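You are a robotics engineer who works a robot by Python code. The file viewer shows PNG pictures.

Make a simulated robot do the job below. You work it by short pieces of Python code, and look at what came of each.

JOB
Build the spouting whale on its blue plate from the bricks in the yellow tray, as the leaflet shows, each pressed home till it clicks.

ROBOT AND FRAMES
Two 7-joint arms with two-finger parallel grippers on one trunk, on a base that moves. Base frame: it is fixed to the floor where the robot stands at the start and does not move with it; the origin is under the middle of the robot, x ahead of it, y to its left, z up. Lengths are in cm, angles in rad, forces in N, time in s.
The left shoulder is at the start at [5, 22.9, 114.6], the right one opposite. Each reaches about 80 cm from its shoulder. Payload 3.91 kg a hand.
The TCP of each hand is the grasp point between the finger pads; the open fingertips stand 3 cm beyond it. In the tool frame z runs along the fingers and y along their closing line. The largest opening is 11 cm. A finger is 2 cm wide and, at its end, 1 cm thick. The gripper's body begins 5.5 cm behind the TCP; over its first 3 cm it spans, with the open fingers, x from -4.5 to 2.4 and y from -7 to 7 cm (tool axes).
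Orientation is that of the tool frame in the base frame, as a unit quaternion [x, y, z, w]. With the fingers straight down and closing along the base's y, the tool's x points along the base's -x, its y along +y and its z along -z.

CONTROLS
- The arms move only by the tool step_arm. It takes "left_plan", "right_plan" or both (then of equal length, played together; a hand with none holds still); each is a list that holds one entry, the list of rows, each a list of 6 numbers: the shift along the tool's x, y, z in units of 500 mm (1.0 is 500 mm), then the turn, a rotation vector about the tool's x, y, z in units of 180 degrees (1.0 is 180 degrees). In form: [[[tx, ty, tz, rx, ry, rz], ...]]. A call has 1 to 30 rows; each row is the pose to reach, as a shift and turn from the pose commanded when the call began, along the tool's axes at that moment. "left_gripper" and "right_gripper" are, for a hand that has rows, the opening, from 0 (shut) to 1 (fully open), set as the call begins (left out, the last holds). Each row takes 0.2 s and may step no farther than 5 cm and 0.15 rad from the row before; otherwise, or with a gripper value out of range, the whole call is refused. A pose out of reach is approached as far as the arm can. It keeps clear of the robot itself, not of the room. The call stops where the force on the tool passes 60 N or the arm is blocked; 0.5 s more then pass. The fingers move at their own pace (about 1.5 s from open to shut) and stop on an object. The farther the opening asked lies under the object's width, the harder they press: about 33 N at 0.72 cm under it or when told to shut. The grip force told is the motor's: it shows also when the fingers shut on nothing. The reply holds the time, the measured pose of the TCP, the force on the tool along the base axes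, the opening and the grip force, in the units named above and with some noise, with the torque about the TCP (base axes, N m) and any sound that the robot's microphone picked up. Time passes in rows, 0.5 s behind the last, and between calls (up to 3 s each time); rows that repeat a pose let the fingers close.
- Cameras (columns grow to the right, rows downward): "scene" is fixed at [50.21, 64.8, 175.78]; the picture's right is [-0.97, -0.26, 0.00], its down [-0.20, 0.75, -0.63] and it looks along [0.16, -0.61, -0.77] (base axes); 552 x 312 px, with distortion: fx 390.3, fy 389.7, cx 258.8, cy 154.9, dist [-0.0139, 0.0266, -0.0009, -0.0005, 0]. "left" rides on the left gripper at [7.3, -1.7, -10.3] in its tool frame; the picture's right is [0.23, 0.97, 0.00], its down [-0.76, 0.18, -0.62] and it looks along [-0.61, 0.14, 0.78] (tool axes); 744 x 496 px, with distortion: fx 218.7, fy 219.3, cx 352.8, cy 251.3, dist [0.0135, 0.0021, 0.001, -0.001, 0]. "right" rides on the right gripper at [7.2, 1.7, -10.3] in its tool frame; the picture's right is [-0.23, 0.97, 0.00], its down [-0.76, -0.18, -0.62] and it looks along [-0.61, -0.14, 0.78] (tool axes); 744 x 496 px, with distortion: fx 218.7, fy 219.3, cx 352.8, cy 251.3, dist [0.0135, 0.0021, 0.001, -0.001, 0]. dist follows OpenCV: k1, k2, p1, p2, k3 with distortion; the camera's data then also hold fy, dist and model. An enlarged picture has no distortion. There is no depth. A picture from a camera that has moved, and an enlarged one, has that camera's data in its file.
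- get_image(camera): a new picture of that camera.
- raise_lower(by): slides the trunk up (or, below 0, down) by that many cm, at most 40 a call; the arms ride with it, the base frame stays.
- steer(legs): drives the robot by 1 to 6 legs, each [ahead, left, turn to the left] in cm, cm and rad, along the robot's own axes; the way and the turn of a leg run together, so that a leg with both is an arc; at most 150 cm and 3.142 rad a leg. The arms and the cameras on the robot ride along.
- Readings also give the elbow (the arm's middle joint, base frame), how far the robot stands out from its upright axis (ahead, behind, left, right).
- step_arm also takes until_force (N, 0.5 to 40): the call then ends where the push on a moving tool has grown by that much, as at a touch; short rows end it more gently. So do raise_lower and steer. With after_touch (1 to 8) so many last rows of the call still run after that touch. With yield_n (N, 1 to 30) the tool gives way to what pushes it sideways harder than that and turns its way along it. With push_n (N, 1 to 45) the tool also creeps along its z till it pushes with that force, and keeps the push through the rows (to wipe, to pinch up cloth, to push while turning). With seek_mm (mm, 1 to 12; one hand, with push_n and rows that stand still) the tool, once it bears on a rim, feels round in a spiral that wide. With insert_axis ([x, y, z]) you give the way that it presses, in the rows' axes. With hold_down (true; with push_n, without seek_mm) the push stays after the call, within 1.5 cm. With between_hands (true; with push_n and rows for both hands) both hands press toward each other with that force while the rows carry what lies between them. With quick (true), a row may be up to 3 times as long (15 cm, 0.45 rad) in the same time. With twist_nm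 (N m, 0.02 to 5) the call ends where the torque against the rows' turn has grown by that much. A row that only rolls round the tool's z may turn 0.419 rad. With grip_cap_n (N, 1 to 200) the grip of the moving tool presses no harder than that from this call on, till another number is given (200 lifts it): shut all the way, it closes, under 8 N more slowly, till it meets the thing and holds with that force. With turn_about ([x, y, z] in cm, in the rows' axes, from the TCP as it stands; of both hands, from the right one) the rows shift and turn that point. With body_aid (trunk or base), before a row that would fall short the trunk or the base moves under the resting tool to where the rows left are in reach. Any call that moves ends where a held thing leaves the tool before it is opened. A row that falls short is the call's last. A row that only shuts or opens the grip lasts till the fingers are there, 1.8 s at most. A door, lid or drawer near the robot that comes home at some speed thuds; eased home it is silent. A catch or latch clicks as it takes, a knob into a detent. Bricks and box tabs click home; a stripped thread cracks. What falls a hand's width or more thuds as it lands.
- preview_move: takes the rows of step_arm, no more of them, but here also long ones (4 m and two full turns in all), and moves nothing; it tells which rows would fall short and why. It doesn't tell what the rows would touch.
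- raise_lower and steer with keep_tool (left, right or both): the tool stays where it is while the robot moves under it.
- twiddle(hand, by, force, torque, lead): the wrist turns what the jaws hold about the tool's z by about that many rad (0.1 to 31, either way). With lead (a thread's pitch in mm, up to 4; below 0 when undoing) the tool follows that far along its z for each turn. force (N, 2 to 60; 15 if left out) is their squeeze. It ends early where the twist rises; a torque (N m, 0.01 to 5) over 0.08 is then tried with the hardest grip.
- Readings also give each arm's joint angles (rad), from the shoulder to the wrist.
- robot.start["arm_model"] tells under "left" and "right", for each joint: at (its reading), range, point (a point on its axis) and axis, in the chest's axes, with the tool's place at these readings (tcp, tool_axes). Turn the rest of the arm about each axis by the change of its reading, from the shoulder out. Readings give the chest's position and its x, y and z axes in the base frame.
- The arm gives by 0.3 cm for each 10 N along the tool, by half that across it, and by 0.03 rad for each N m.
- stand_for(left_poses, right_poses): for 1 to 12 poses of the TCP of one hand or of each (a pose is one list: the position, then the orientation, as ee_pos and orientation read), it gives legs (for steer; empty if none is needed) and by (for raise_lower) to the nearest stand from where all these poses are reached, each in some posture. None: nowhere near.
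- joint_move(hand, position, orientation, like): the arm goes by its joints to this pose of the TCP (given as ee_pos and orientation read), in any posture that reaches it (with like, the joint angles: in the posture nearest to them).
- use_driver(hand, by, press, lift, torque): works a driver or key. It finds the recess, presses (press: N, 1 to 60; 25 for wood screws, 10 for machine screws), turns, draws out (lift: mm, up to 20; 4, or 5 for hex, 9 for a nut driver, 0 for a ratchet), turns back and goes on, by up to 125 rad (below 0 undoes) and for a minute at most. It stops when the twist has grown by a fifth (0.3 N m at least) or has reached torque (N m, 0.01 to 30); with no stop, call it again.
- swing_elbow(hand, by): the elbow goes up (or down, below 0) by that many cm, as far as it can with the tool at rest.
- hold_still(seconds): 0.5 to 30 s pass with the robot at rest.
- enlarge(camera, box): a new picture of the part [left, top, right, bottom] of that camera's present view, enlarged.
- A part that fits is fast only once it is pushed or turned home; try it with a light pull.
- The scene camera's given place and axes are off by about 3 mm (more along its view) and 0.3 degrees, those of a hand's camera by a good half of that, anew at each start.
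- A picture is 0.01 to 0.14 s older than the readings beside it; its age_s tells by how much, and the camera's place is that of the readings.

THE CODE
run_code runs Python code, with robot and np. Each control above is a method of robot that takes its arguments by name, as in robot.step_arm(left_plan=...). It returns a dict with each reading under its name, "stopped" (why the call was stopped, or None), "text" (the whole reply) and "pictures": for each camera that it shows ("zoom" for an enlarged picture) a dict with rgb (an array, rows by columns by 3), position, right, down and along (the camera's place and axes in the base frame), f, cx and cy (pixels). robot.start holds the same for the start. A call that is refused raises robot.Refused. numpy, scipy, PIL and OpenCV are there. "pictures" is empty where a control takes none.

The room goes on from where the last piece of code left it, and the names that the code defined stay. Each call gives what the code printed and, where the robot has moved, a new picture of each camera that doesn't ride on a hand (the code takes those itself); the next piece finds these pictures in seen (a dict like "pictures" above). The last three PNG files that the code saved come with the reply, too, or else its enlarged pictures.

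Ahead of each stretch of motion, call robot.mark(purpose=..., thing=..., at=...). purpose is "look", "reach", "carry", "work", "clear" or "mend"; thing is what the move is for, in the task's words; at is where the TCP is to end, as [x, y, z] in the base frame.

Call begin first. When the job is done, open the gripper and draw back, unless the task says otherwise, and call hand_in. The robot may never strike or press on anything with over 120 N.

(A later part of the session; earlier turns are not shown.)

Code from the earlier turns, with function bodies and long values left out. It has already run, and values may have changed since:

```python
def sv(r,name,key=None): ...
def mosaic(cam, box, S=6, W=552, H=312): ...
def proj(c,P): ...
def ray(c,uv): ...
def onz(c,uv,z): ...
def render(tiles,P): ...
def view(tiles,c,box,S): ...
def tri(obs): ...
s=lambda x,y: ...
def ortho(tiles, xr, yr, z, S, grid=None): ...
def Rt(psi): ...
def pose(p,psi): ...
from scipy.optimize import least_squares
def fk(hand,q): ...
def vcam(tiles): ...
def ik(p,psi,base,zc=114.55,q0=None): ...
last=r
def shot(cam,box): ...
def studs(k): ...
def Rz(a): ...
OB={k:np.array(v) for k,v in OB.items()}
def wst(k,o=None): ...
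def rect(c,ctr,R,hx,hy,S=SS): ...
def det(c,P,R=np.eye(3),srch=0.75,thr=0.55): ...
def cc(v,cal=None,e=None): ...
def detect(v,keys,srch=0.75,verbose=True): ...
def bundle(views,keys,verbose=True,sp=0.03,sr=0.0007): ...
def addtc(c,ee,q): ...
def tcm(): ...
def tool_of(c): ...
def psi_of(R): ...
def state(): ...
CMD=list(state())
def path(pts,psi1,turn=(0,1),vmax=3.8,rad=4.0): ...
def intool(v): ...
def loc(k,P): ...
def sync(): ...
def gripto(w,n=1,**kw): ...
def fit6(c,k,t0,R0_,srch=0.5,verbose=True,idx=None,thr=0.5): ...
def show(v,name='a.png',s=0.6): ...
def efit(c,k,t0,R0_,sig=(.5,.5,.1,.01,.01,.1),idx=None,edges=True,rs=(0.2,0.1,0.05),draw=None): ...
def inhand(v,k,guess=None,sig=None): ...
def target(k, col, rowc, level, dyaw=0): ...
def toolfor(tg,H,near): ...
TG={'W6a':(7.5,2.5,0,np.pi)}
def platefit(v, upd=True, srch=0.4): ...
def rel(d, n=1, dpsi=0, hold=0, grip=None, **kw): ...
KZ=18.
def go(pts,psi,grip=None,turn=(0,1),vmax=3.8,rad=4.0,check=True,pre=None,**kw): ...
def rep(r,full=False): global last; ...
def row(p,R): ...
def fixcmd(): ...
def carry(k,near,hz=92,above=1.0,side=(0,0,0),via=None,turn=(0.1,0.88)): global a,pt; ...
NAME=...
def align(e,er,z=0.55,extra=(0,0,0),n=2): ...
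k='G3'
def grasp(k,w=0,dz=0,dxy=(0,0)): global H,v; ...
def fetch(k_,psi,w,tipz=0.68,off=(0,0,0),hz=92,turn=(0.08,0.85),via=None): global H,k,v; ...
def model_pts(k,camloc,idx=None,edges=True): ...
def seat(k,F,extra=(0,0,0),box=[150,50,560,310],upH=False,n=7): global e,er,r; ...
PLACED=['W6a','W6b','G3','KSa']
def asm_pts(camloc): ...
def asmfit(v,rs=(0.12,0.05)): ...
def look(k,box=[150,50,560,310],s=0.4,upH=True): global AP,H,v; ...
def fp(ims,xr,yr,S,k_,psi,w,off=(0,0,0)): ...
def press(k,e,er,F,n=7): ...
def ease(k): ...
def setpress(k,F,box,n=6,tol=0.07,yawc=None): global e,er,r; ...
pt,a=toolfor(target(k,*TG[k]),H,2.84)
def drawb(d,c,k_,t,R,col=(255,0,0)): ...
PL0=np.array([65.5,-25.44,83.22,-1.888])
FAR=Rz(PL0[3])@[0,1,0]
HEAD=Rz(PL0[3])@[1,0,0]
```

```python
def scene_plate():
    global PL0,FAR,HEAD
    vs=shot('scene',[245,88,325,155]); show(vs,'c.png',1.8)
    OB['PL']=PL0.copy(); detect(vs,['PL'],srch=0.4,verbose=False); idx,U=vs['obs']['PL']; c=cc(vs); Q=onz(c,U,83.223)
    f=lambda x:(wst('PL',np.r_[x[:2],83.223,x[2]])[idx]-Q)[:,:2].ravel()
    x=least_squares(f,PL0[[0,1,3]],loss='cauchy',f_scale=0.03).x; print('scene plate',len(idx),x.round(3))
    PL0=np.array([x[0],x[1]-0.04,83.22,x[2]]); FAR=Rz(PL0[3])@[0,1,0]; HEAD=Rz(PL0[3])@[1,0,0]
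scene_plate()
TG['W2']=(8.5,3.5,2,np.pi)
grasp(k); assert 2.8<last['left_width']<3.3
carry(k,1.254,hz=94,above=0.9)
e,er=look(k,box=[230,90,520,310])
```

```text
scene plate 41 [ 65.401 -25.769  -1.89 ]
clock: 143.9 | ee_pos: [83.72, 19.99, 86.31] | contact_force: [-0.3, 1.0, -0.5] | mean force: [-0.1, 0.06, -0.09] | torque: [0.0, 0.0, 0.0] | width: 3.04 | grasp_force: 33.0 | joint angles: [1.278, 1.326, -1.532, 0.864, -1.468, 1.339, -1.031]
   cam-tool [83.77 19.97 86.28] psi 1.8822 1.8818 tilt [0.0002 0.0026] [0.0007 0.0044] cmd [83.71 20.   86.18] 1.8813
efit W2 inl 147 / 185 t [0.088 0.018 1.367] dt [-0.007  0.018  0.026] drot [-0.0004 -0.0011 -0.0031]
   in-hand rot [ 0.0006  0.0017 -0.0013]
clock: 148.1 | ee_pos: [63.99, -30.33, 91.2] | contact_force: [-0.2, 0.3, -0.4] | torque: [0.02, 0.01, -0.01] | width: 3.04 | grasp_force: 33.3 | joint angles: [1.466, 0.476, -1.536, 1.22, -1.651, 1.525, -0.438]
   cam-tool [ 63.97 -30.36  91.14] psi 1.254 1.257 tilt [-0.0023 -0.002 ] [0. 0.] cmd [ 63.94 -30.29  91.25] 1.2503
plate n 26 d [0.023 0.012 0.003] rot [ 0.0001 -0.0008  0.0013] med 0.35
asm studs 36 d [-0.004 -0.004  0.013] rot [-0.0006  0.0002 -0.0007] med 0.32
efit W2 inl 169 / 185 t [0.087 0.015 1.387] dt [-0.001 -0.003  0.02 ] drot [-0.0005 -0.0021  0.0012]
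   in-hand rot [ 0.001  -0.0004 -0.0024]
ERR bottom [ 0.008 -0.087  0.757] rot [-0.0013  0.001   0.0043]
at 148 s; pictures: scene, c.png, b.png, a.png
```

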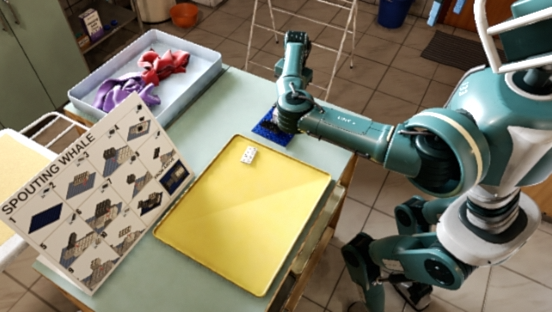

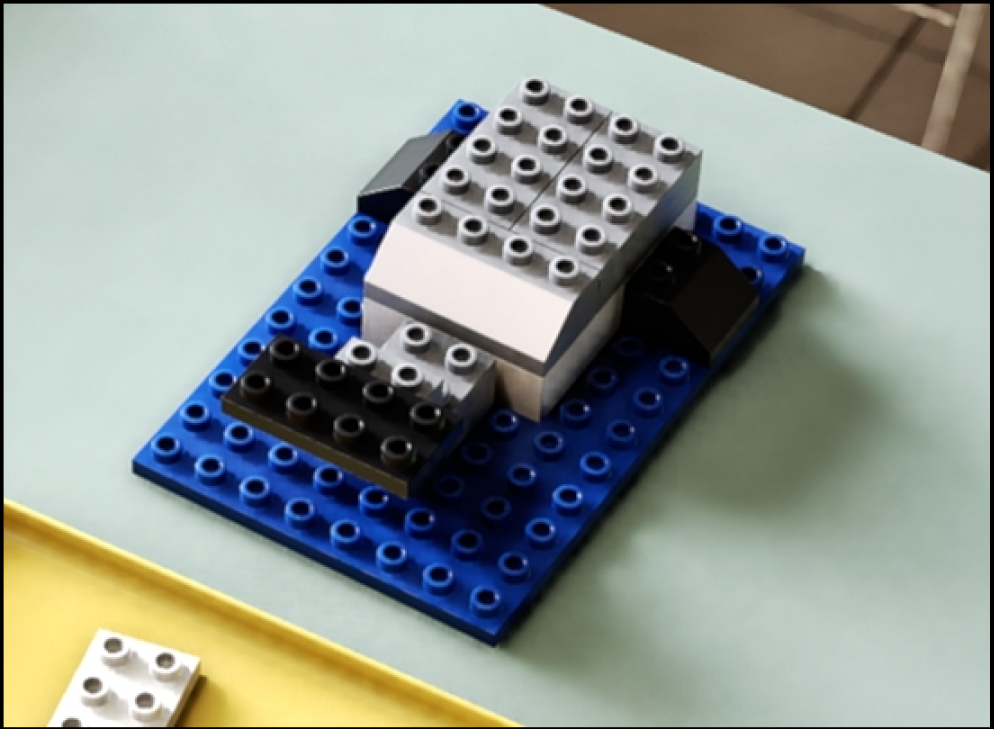

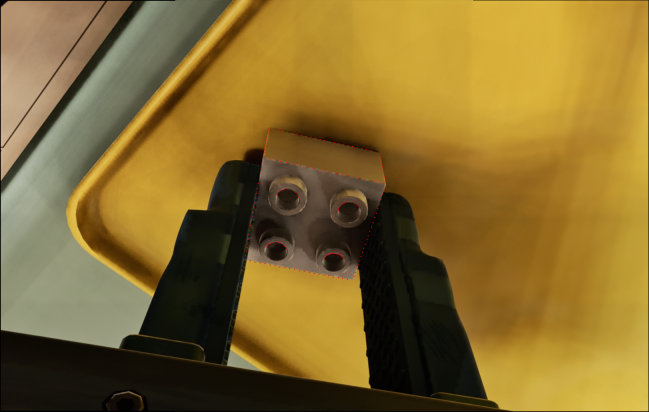

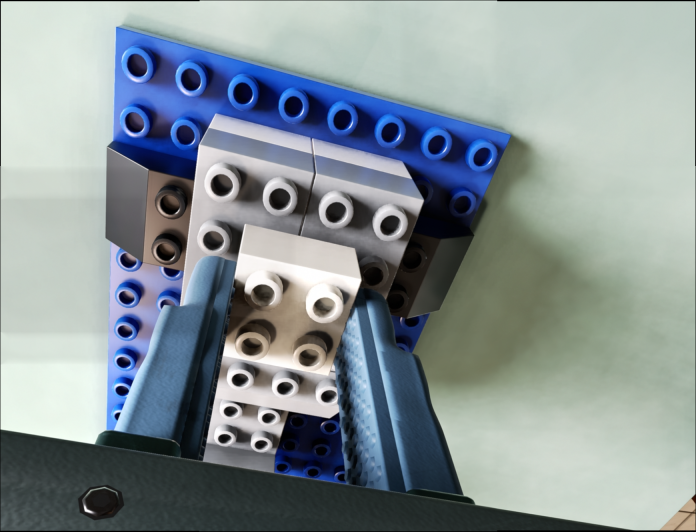

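```python
setpress(k,22,[230,90,520,310],n=7)
```

```text
clock: 149.0 | ee_pos: [63.86, -30.27, 90.81] | contact_force: [-0.6, 0.8, 0.7] | torque: [0.01, 0.02, 0.03] | width: 3.04 | grasp_force: 33.0 | joint angles: [1.459, 0.482, -1.539, 1.225, -1.655, 1.518, -0.447]
   cam-tool [ 63.89 -30.28  90.82] psi 1.2455 1.247 tilt [-0.0025 -0.0008] [-0.0028  0.0005] cmd [ 63.93 -30.2   90.81] 1.2473
plate n 22 d [-0.068 -0.063  0.055] rot [0.0006 0.0009 0.0003] med 0.31
asm studs 35 d [-0.002  0.     0.002] rot [ 0.0012  0.0009 -0.0005] med 0.36
ERR bottom [-0.011  0.061  0.399] rot [-0.0019  0.0005 -0.0047]
clock: 150.5 | ee_pos: [63.87, -30.23, 90.35] | contact_force: [-2.0, 4.1, 23.6] | mean force: [-0.98, 3.27, 15.24] | torque: [0.24, 0.05, 0.01] | width: 3.04 | grasp_force: 33.0 | joint angles: [1.45, 0.476, -1.541, 1.213, -1.662, 1.51, -0.45] | heard: click
   cam-tool [ 63.93 -30.28  90.26] psi 1.2472 1.247 tilt [ 0.0007 -0.0022] [ 0.0028 -0.0005] cmd [ 63.93 -30.2   90.35] 1.2473
plate n 21 d [ 0.024  0.055 -0.144] rot [ 0.0013  0.0009 -0.0002] med 0.31
asm studs 33 d [-0.003 -0.     0.003] rot [ 0.0013  0.0011 -0.0005] med 0.31
efit W2 inl 163 / 185 t [0.087 0.017 1.386] dt [-0.     0.002 -0.001] drot [ 0.0015 -0.0017  0.0015]
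   in-hand rot [-0.0004 -0.0021 -0.004 ]
ERR bottom [ 0.006  0.012 -0.014] rot [-0.0014 -0.0021 -0.0012]
at 151 s; pictures: scene, a.png
```

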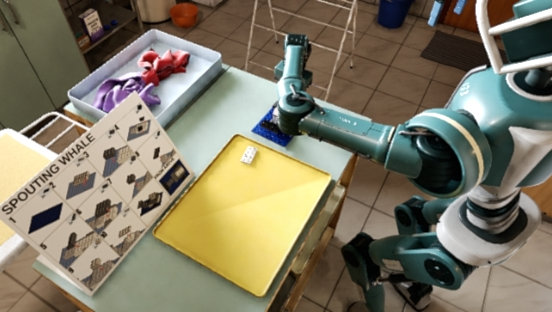

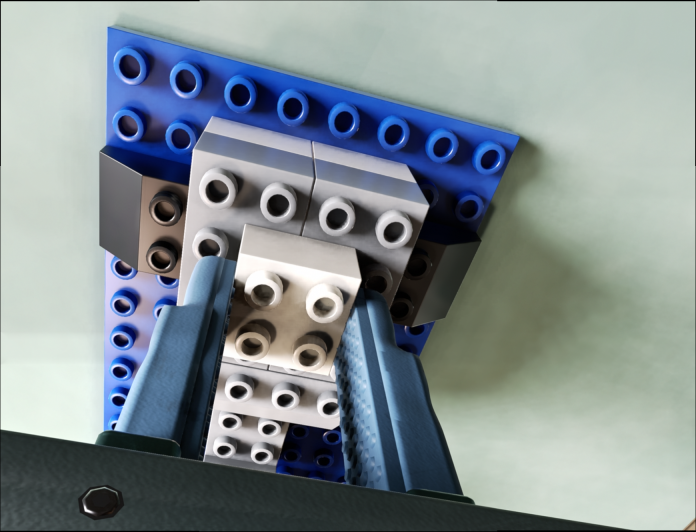

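```python
PLACED.append('W2'); ease(k)
fetch('WP',OB['WP'][3],4.6,tipz=0.28,turn=(0.2,0.8),hz=94.5)
```

```text
clock: 151.2 | ee_pos: [63.89, -30.26, 90.35] | contact_force: [-0.5, -1.0, 2.4] | torque: [-0.02, -0.05, 0.09] | width: 3.04 | grasp_force: 33.0 | joint angles: [1.454, 0.48, -1.541, 1.223, -1.662, 1.511, -0.445]
   cam-tool [ 63.94 -30.31  90.26] psi 1.2466 1.247 tilt [-0.0001 -0.0023] [ 0.0012 -0.0016] cmd [ 63.93 -30.2   91.46] 1.2473
clock: 154.1 | ee_pos: [72.17, -8.2, 85.71] | contact_force: [-0.1, -0.5, 0.6] | torque: [-0.01, 0.02, 0.02] | width: 4.63 | grasp_force: 0.1 | joint angles: [1.314, 1.073, -1.524, 1.492, -1.676, 1.384, -0.545]
   cam-tool [72.24 -8.29 85.72] psi 1.4659 1.4676 tilt [-0.0038 -0.0024] [-0.0043 -0.0012] cmd [72.23 -8.31 85.66] 1.4662
efit WP inl 267 / 267 t [ 0.144 -0.02   2.063] dt [ 0.132 -0.027 -0.04 ] drot [-0.0006  0.0006 -0.0006]
   in-hand rot [ 0.0041 -0.0022  0.0003]
at 154 s; pictures: scene, a.png
```

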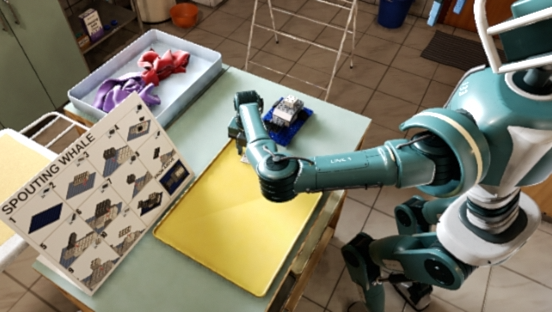

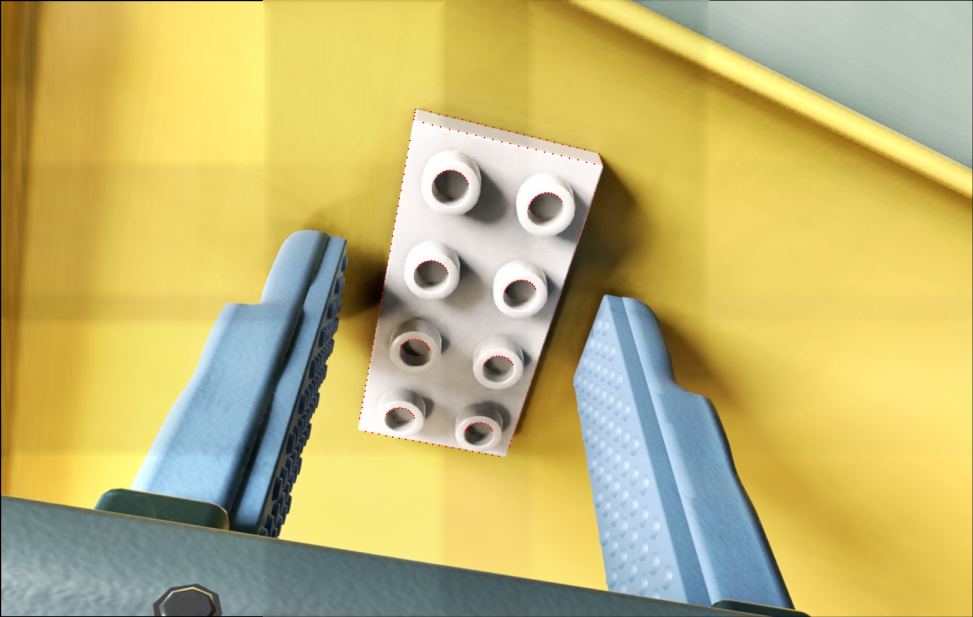

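```python
TG['WP']=(8.5,3.5,3,np.pi)
scene_plate()
grasp(k,dz=-0.16); assert 2.8<last['left_width']<3.3
carry(k,1.252,hz=95,above=1.0,turn=(0.2,0.85))
e,er=look(k,box=[230,90,520,310])
```

```text
scene plate 31 [ 65.418 -25.772  -1.891]
clock: 154.8 | ee_pos: [72.08, -8.23, 85.58] | contact_force: [0.2, 0.2, 1.8] | mean force: [0.38, -0.12, 1.43] | torque: [0.02, 0.0, 0.03] | width: 3.11 | grasp_force: 32.6 | joint angles: [1.312, 1.073, -1.524, 1.492, -1.677, 1.382, -0.545]
   cam-tool [72.15 -8.22 85.59] psi 1.4669 1.4676 tilt [-0.0025 -0.002 ] [-0.0015 -0.0013] cmd [72.23 -8.31 85.5 ] 1.4662
efit WP inl 237 / 267 t [0.161 0.021 1.996] dt [0.016 0.021 0.093] drot [ 0.0016 -0.0002  0.0082]
   in-hand rot [ 0.0025 -0.0023 -0.0079]
clock: 157.5 | ee_pos: [63.99, -30.03, 92.55] | contact_force: [-0.1, -0.3, -0.3] | torque: [0.01, 0.0, -0.01] | width: 3.07 | grasp_force: 32.8 | joint angles: [1.471, 0.485, -1.499, 1.23, -1.66, 1.567, -0.452]
   cam-tool [ 64.14 -30.29  92.69] psi 1.2417 1.2442 tilt [-0.0018 -0.0007] [-0.0016 -0.0012] cmd [ 63.98 -30.22  92.62] 1.2426
plate n 27 d [ 0.042 -0.161  0.133] rot [-0.0005 -0.0002 -0.0006] med 0.19
asm studs 33 d [-0.003 -0.     0.001] rot [ 0.0004 -0.0006 -0.0003] med 0.27
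efit WP inl 228 / 267 t [0.157 0.019 2.004] dt [-0.004 -0.002  0.008] drot [ 0.001  -0.0009 -0.0004]
   in-hand rot [ 0.0015 -0.0032 -0.0075]
ERR bottom [0.13  0.096 0.938] rot [ 0.0015 -0.0001 -0.0005]
at 157 s; pictures: scene, c.png, b.png, a.png
```

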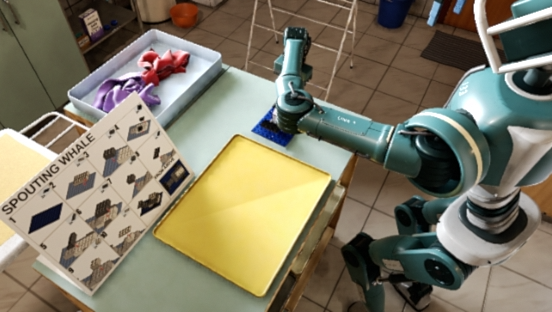

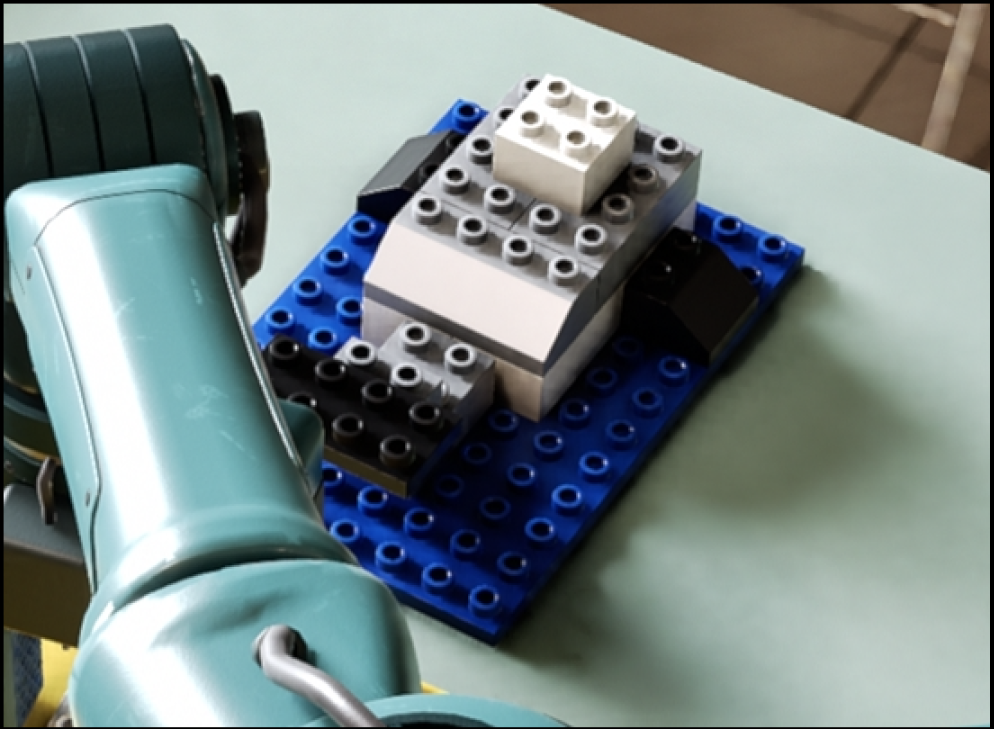

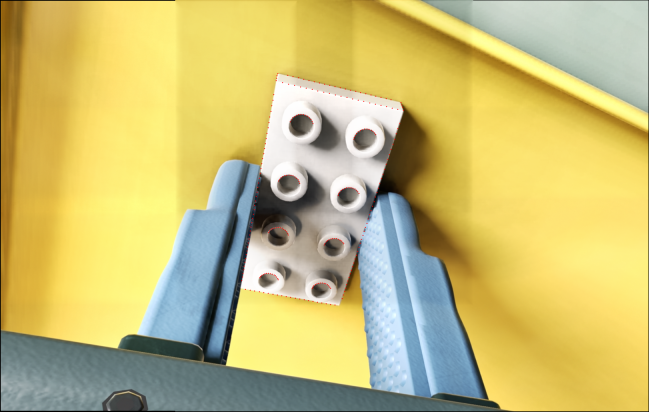

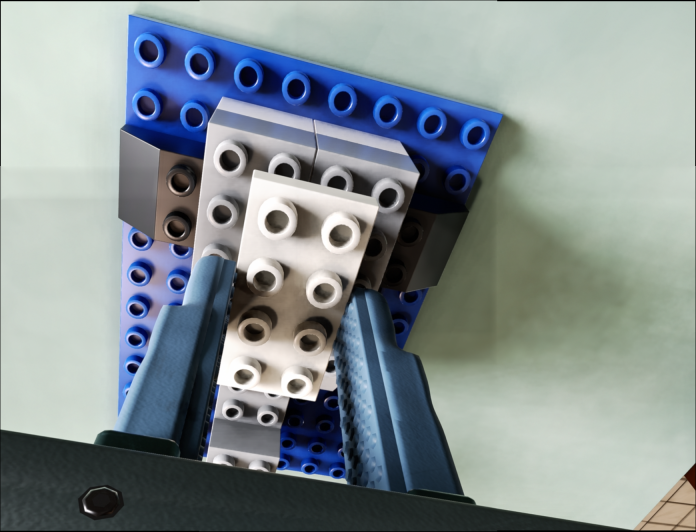

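```python
robot.mark(purpose='work',thing='press the '+NAME[k]+' home',at=list(pt))
rel([-e[0],-e[1],0.42-e[2]],2)
e,er=look(k,box=[230,90,520,310],upH=False)
if np.hypot(*e[:2])<0.07 and abs(er[2])<0.012:
    r=rel([0,0,0],7,push_n=22); e,er=look(k,box=[230,90,520,310])
```

```text
clock: 158.4 | ee_pos: [63.88, -30.34, 92.02] | contact_force: [-0.2, -0.6, -0.4] | torque: [-0.02, 0.0, -0.03] | width: 3.07 | grasp_force: 32.8 | joint angles: [1.463, 0.482, -1.501, 1.227, -1.665, 1.559, -0.449]
   cam-tool [ 63.95 -30.31  92.  ] psi 1.2435 1.2442 tilt [-0.0014  0.001 ] [-0.0028  0.0005] cmd [ 63.85 -30.32  92.1 ] 1.2426
plate n 28 d [-0.031  0.168 -0.19 ] rot [ 0.0015 -0.0005  0.0025] med 0.26
asm studs 33 d [-0.003 -0.001 -0.   ] rot [ 0.0015 -0.0018 -0.0006] med 0.34
ERR bottom [-0.031 -0.08   0.438] rot [ 0.0021  0.0007 -0.0009]
at 158 s; pictures: scene, a.png
```

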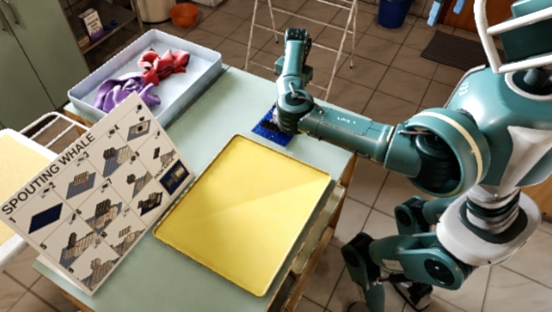

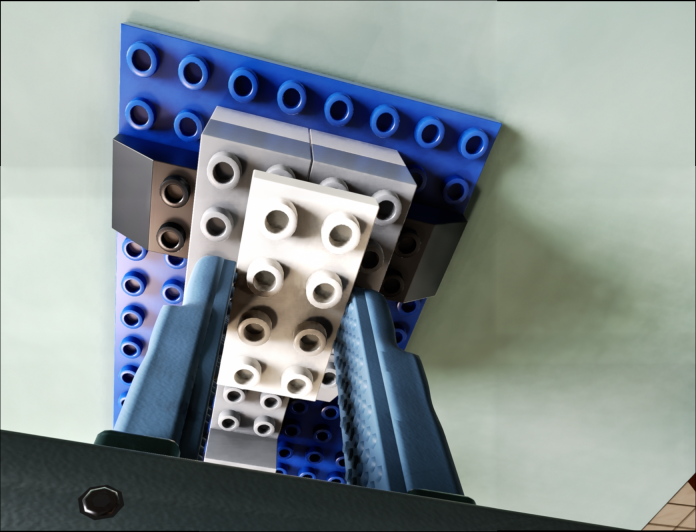

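```python
rel([0.025,0.07,-0.12],1)
e,er=look(k,box=[230,90,520,310],upH=False)
if np.hypot(*e[:2])<0.07 and abs(er[2])<0.012:
    r=rel([0,0,0],7,push_n=22); e,er=look(k,box=[230,90,520,310])
```

```text
clock: 158.7 | ee_pos: [63.89, -30.33, 91.97] | contact_force: [0.3, 0.4, 0.6] | torque: [0.0, -0.01, 0.03] | width: 3.07 | grasp_force: 32.8 | joint angles: [1.463, 0.482, -1.503, 1.229, -1.665, 1.557, -0.449]
   cam-tool [ 63.95 -30.31  91.94] psi 1.2436 1.2442 tilt [-0.0012  0.0002] [-0.0016 -0.0012] cmd [ 63.87 -30.25  91.98] 1.2426
plate n 29 d [-0.029 -0.102  0.002] rot [ 0.0008 -0.0004 -0.0008] med 0.29
asm studs 32 d [-0.001 -0.001  0.001] rot [ 0.0013 -0.0017 -0.0007] med 0.33
ERR bottom [0.001 0.021 0.379] rot [0.0015 0.0004 0.0001]
clock: 160.2 | ee_pos: [63.86, -30.28, 91.54] | contact_force: [0.0, 4.1, 23.4] | mean force: [-0.35, 3.04, 15.9] | torque: [0.14, 0.05, 0.0] | width: 3.07 | grasp_force: 33.1 | joint angles: [1.454, 0.478, -1.503, 1.22, -1.672, 1.546, -0.452] | heard: click
   cam-tool [ 63.92 -30.3   91.58] psi 1.2451 1.247 tilt [ 0.0002 -0.003 ] [-0.0005 -0.0028] cmd [ 63.87 -30.25  91.54] 1.2426
plate n 28 d [-0.045  0.017  0.033] rot [0.0018 0.0009 0.0005] med 0.36
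asm studs 30 d [-0.001  0.    -0.002] rot [ 0.0027  0.0007 -0.0005] med 0.3
efit WP inl 225 / 267 t [0.151 0.018 2.008] dt [-0.006 -0.001  0.004] drot [ 0.0002  0.     -0.0012]
   in-hand rot [ 0.0013 -0.0032 -0.0063]
ERR bottom [ 0.001  0.015 -0.014] rot [-0.0031 -0.0032 -0.0003]
at 160 s; pictures: scene, a.png
```

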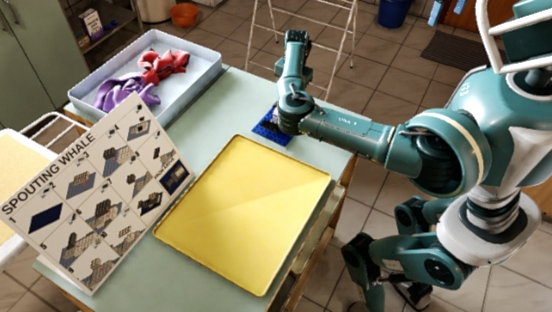

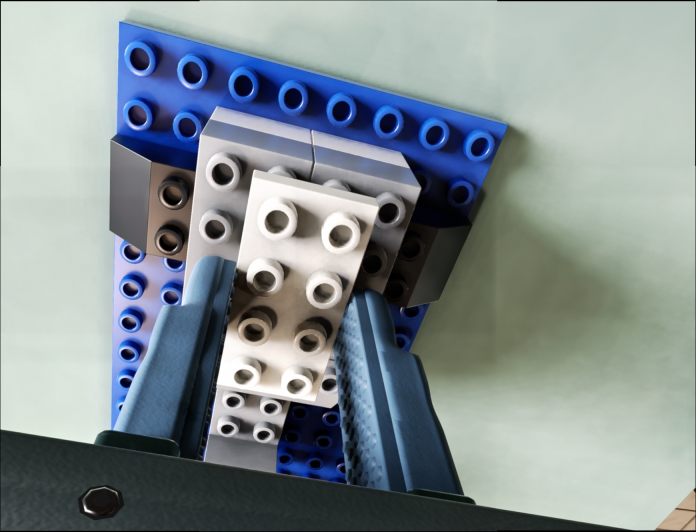

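```python
PLACED.append('WP'); ease(k)
robot.mark(purpose='clear',thing='the finished whale',at=[52,-27,108])
f_=max(0,last['left_contact_force'][2])/KZ
go([[CMD[0][0],CMD[0][1],97],[52,-27,108]],psi_of(CMD[1]),grip=11,pre=[f_,f_+0.05],rad=3)
scene_plate()
v=shot('left',[130,60,420,280]); show(v,'a.png',0.9)
vs=shot('scene',[245,84,325,155]); c=cc(vs); OB['PL']=PL0+[0,0.04,0,0]
for k_ in PLACED:
    Ps=wst(k_,target(k_,*TG[k_])); D=[d[1]-P for P in Ps for d in [det(c,P,srch=0.2)] if d]
    print(k_,len(D),np.median(D,0)[:2].round(3) if D else None)
```

```text
clock: 160.7 | ee_pos: [63.86, -30.28, 91.55] | contact_force: [0.9, -0.6, 2.2] | torque: [-0.07, -0.06, 0.04] | width: 3.07 | grasp_force: 33.2 | joint angles: [1.456, 0.485, -1.503, 1.234, -1.67, 1.548, -0.445]
   cam-tool [ 63.92 -30.31  91.59] psi 1.2449 1.247 tilt [-0.0005 -0.003 ] [-0.0005 -0.0028] cmd [ 63.87 -30.25  92.64] 1.2426
clock: 163.2 | ee_pos: [51.94, -27.15, 107.93] | contact_force: [-0.3, -0.2, -0.2] | torque: [0.01, -0.01, 0.03] | width: 11.01 | grasp_force: 0.1 | joint angles: [1.782, 0.548, -1.456, 1.67, -1.365, 1.777, -0.037]
   cam-tool [ 52.03 -27.15 107.96] psi 1.2434 1.2454 tilt [-0.0017  0.0021] [-0.0007  0.0044] cmd [ 52. -27. 108.] 1.2426
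scene plate 39 [ 65.393 -25.824  -1.892]
W6a 0 None
W6b 0 None
G3 2 [-0.008 -0.012]
KSa 0 None
KSb 0 None
GS 0 None
G4b 0 None
G4a 0 None
G2 2 [-0.003 -0.004]
KP 7 [ 0.05  -0.028]
W2 0 None
WP 0 None
at 163 s; pictures: scene, c.png, a.png
```

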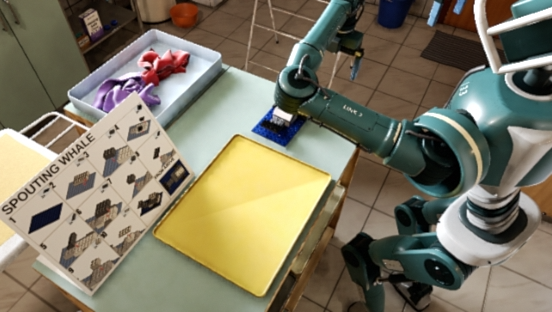

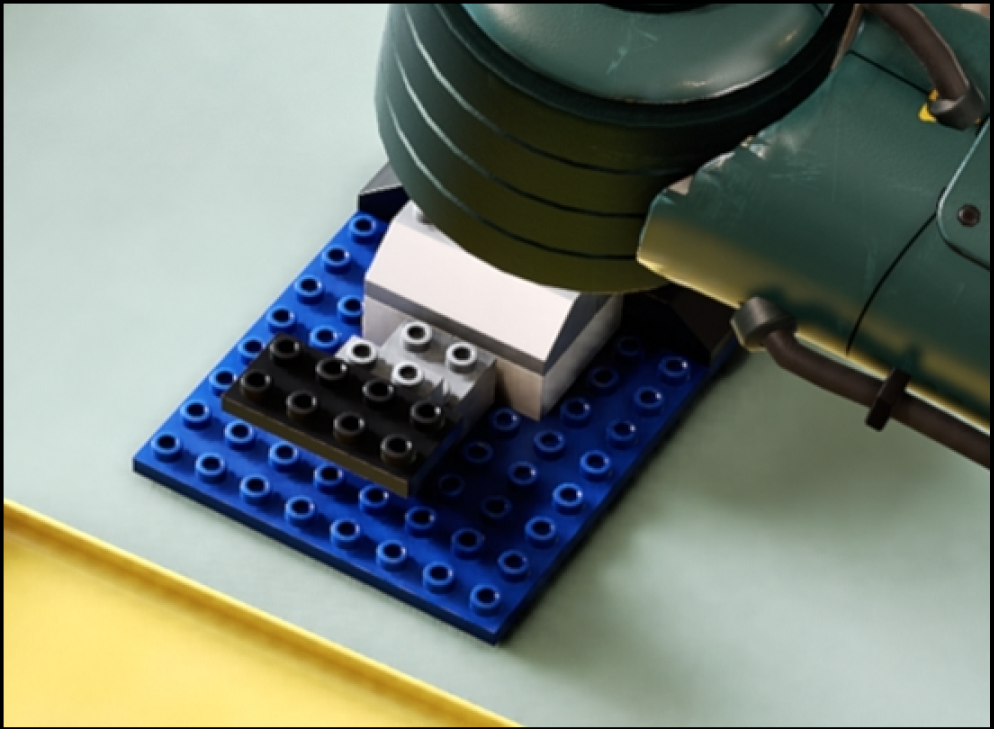

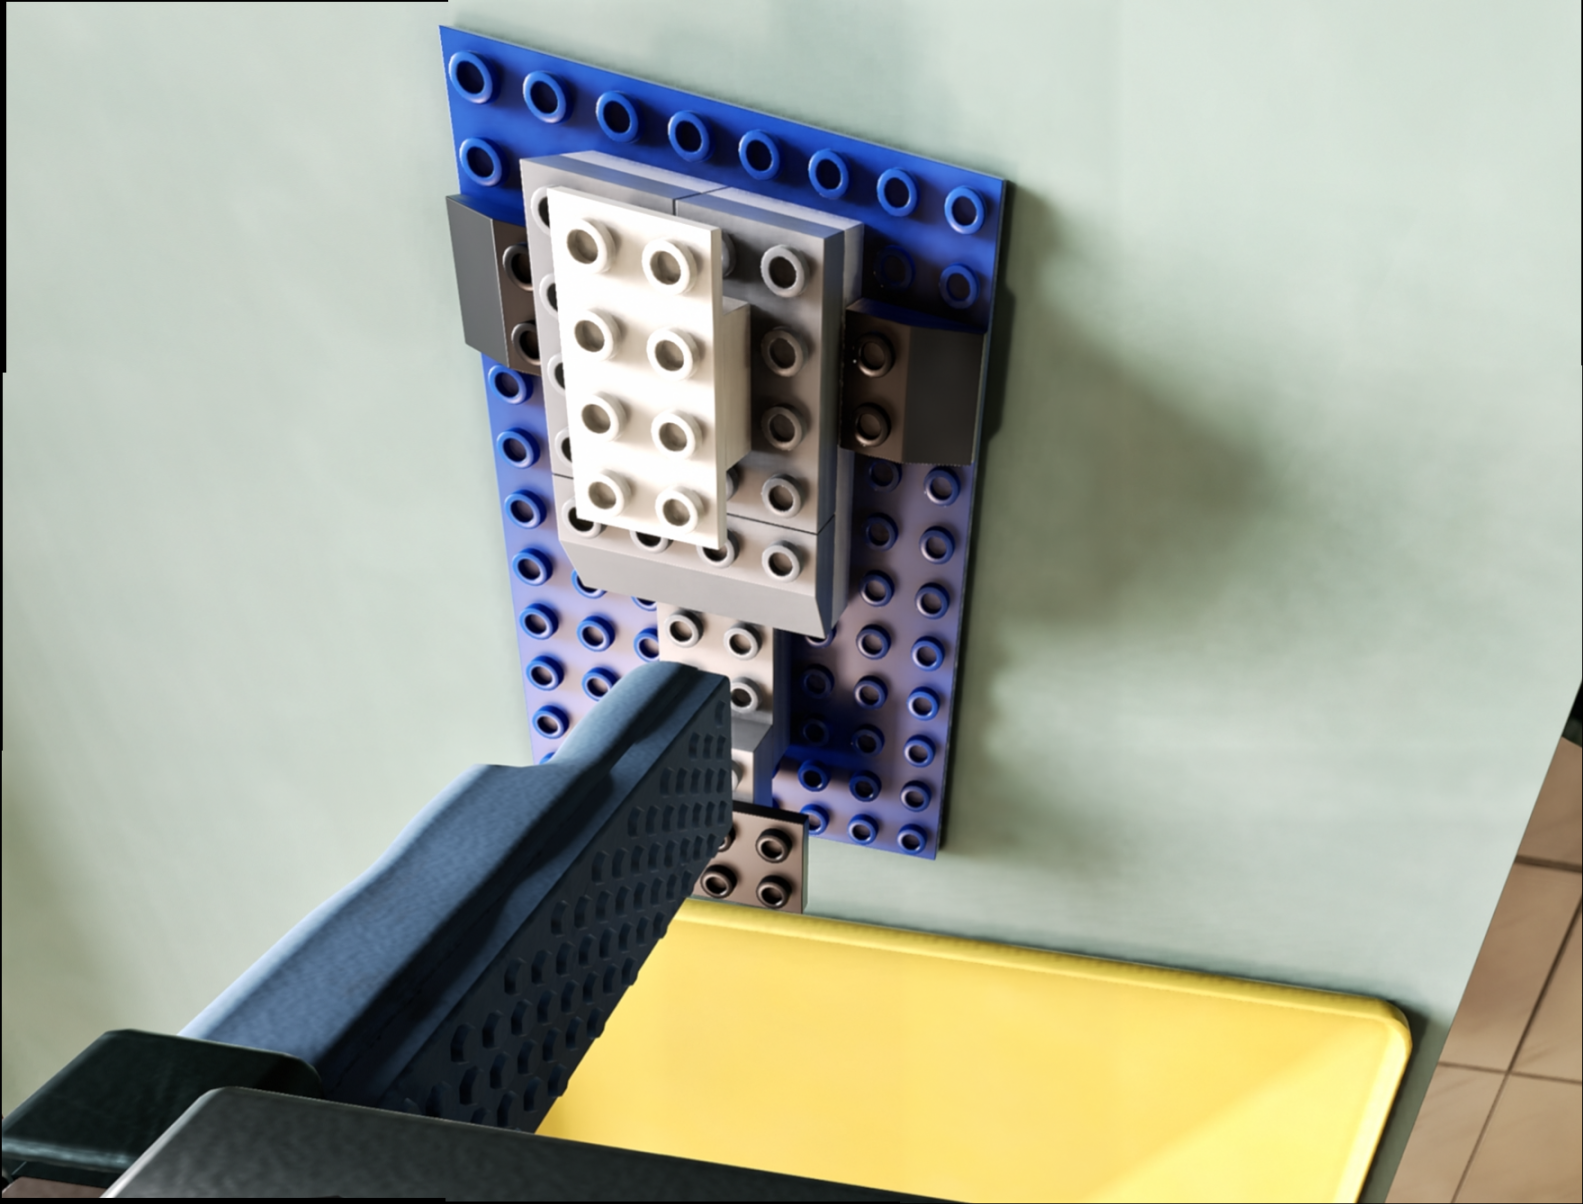

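```python
OB['PL']=PL0.copy(); platefit(v); tp,Rp=asmfit(v); o=OB['PL']; Ra=Rp@Rz(o[3]).T; c=cc(v,e=np.zeros(6))
for k_ in PLACED:
    Ps=tp+(wst(k_,target(k_,*TG[k_]))-o[:3])@Ra.T; D=[d[1]-P for P in Ps for d in [det(c,P,srch=0.15)] if d]
    print(k_,len(D),np.median(D,0)[:2].round(3) if D else None)
```

```text
plate n 41 d [-0.054 -0.148  0.011] rot [-0.0009  0.0017 -0.0005] med 0.21
asm studs 50 d [ 0.002 -0.    -0.003] rot [0.0009 0.0023 0.0003] med 0.26
W6a 4 [ 0.057 -0.159]
W6b 0 None
G3 3 [-0.005 -0.005]
KSa 0 None
KSb 0 None
GS 2 [-0.    -0.005]
G4b 0 None
G4a 4 [-0.009  0.001]
G2 0 None
KP 3 [ 0.011 -0.006]
W2 0 None
WP 8 [ 0.003 -0.001]
at 163 s; pictures: none, as the robot has not moved
```

Request:
hand_in()

```text
Handed in.
```

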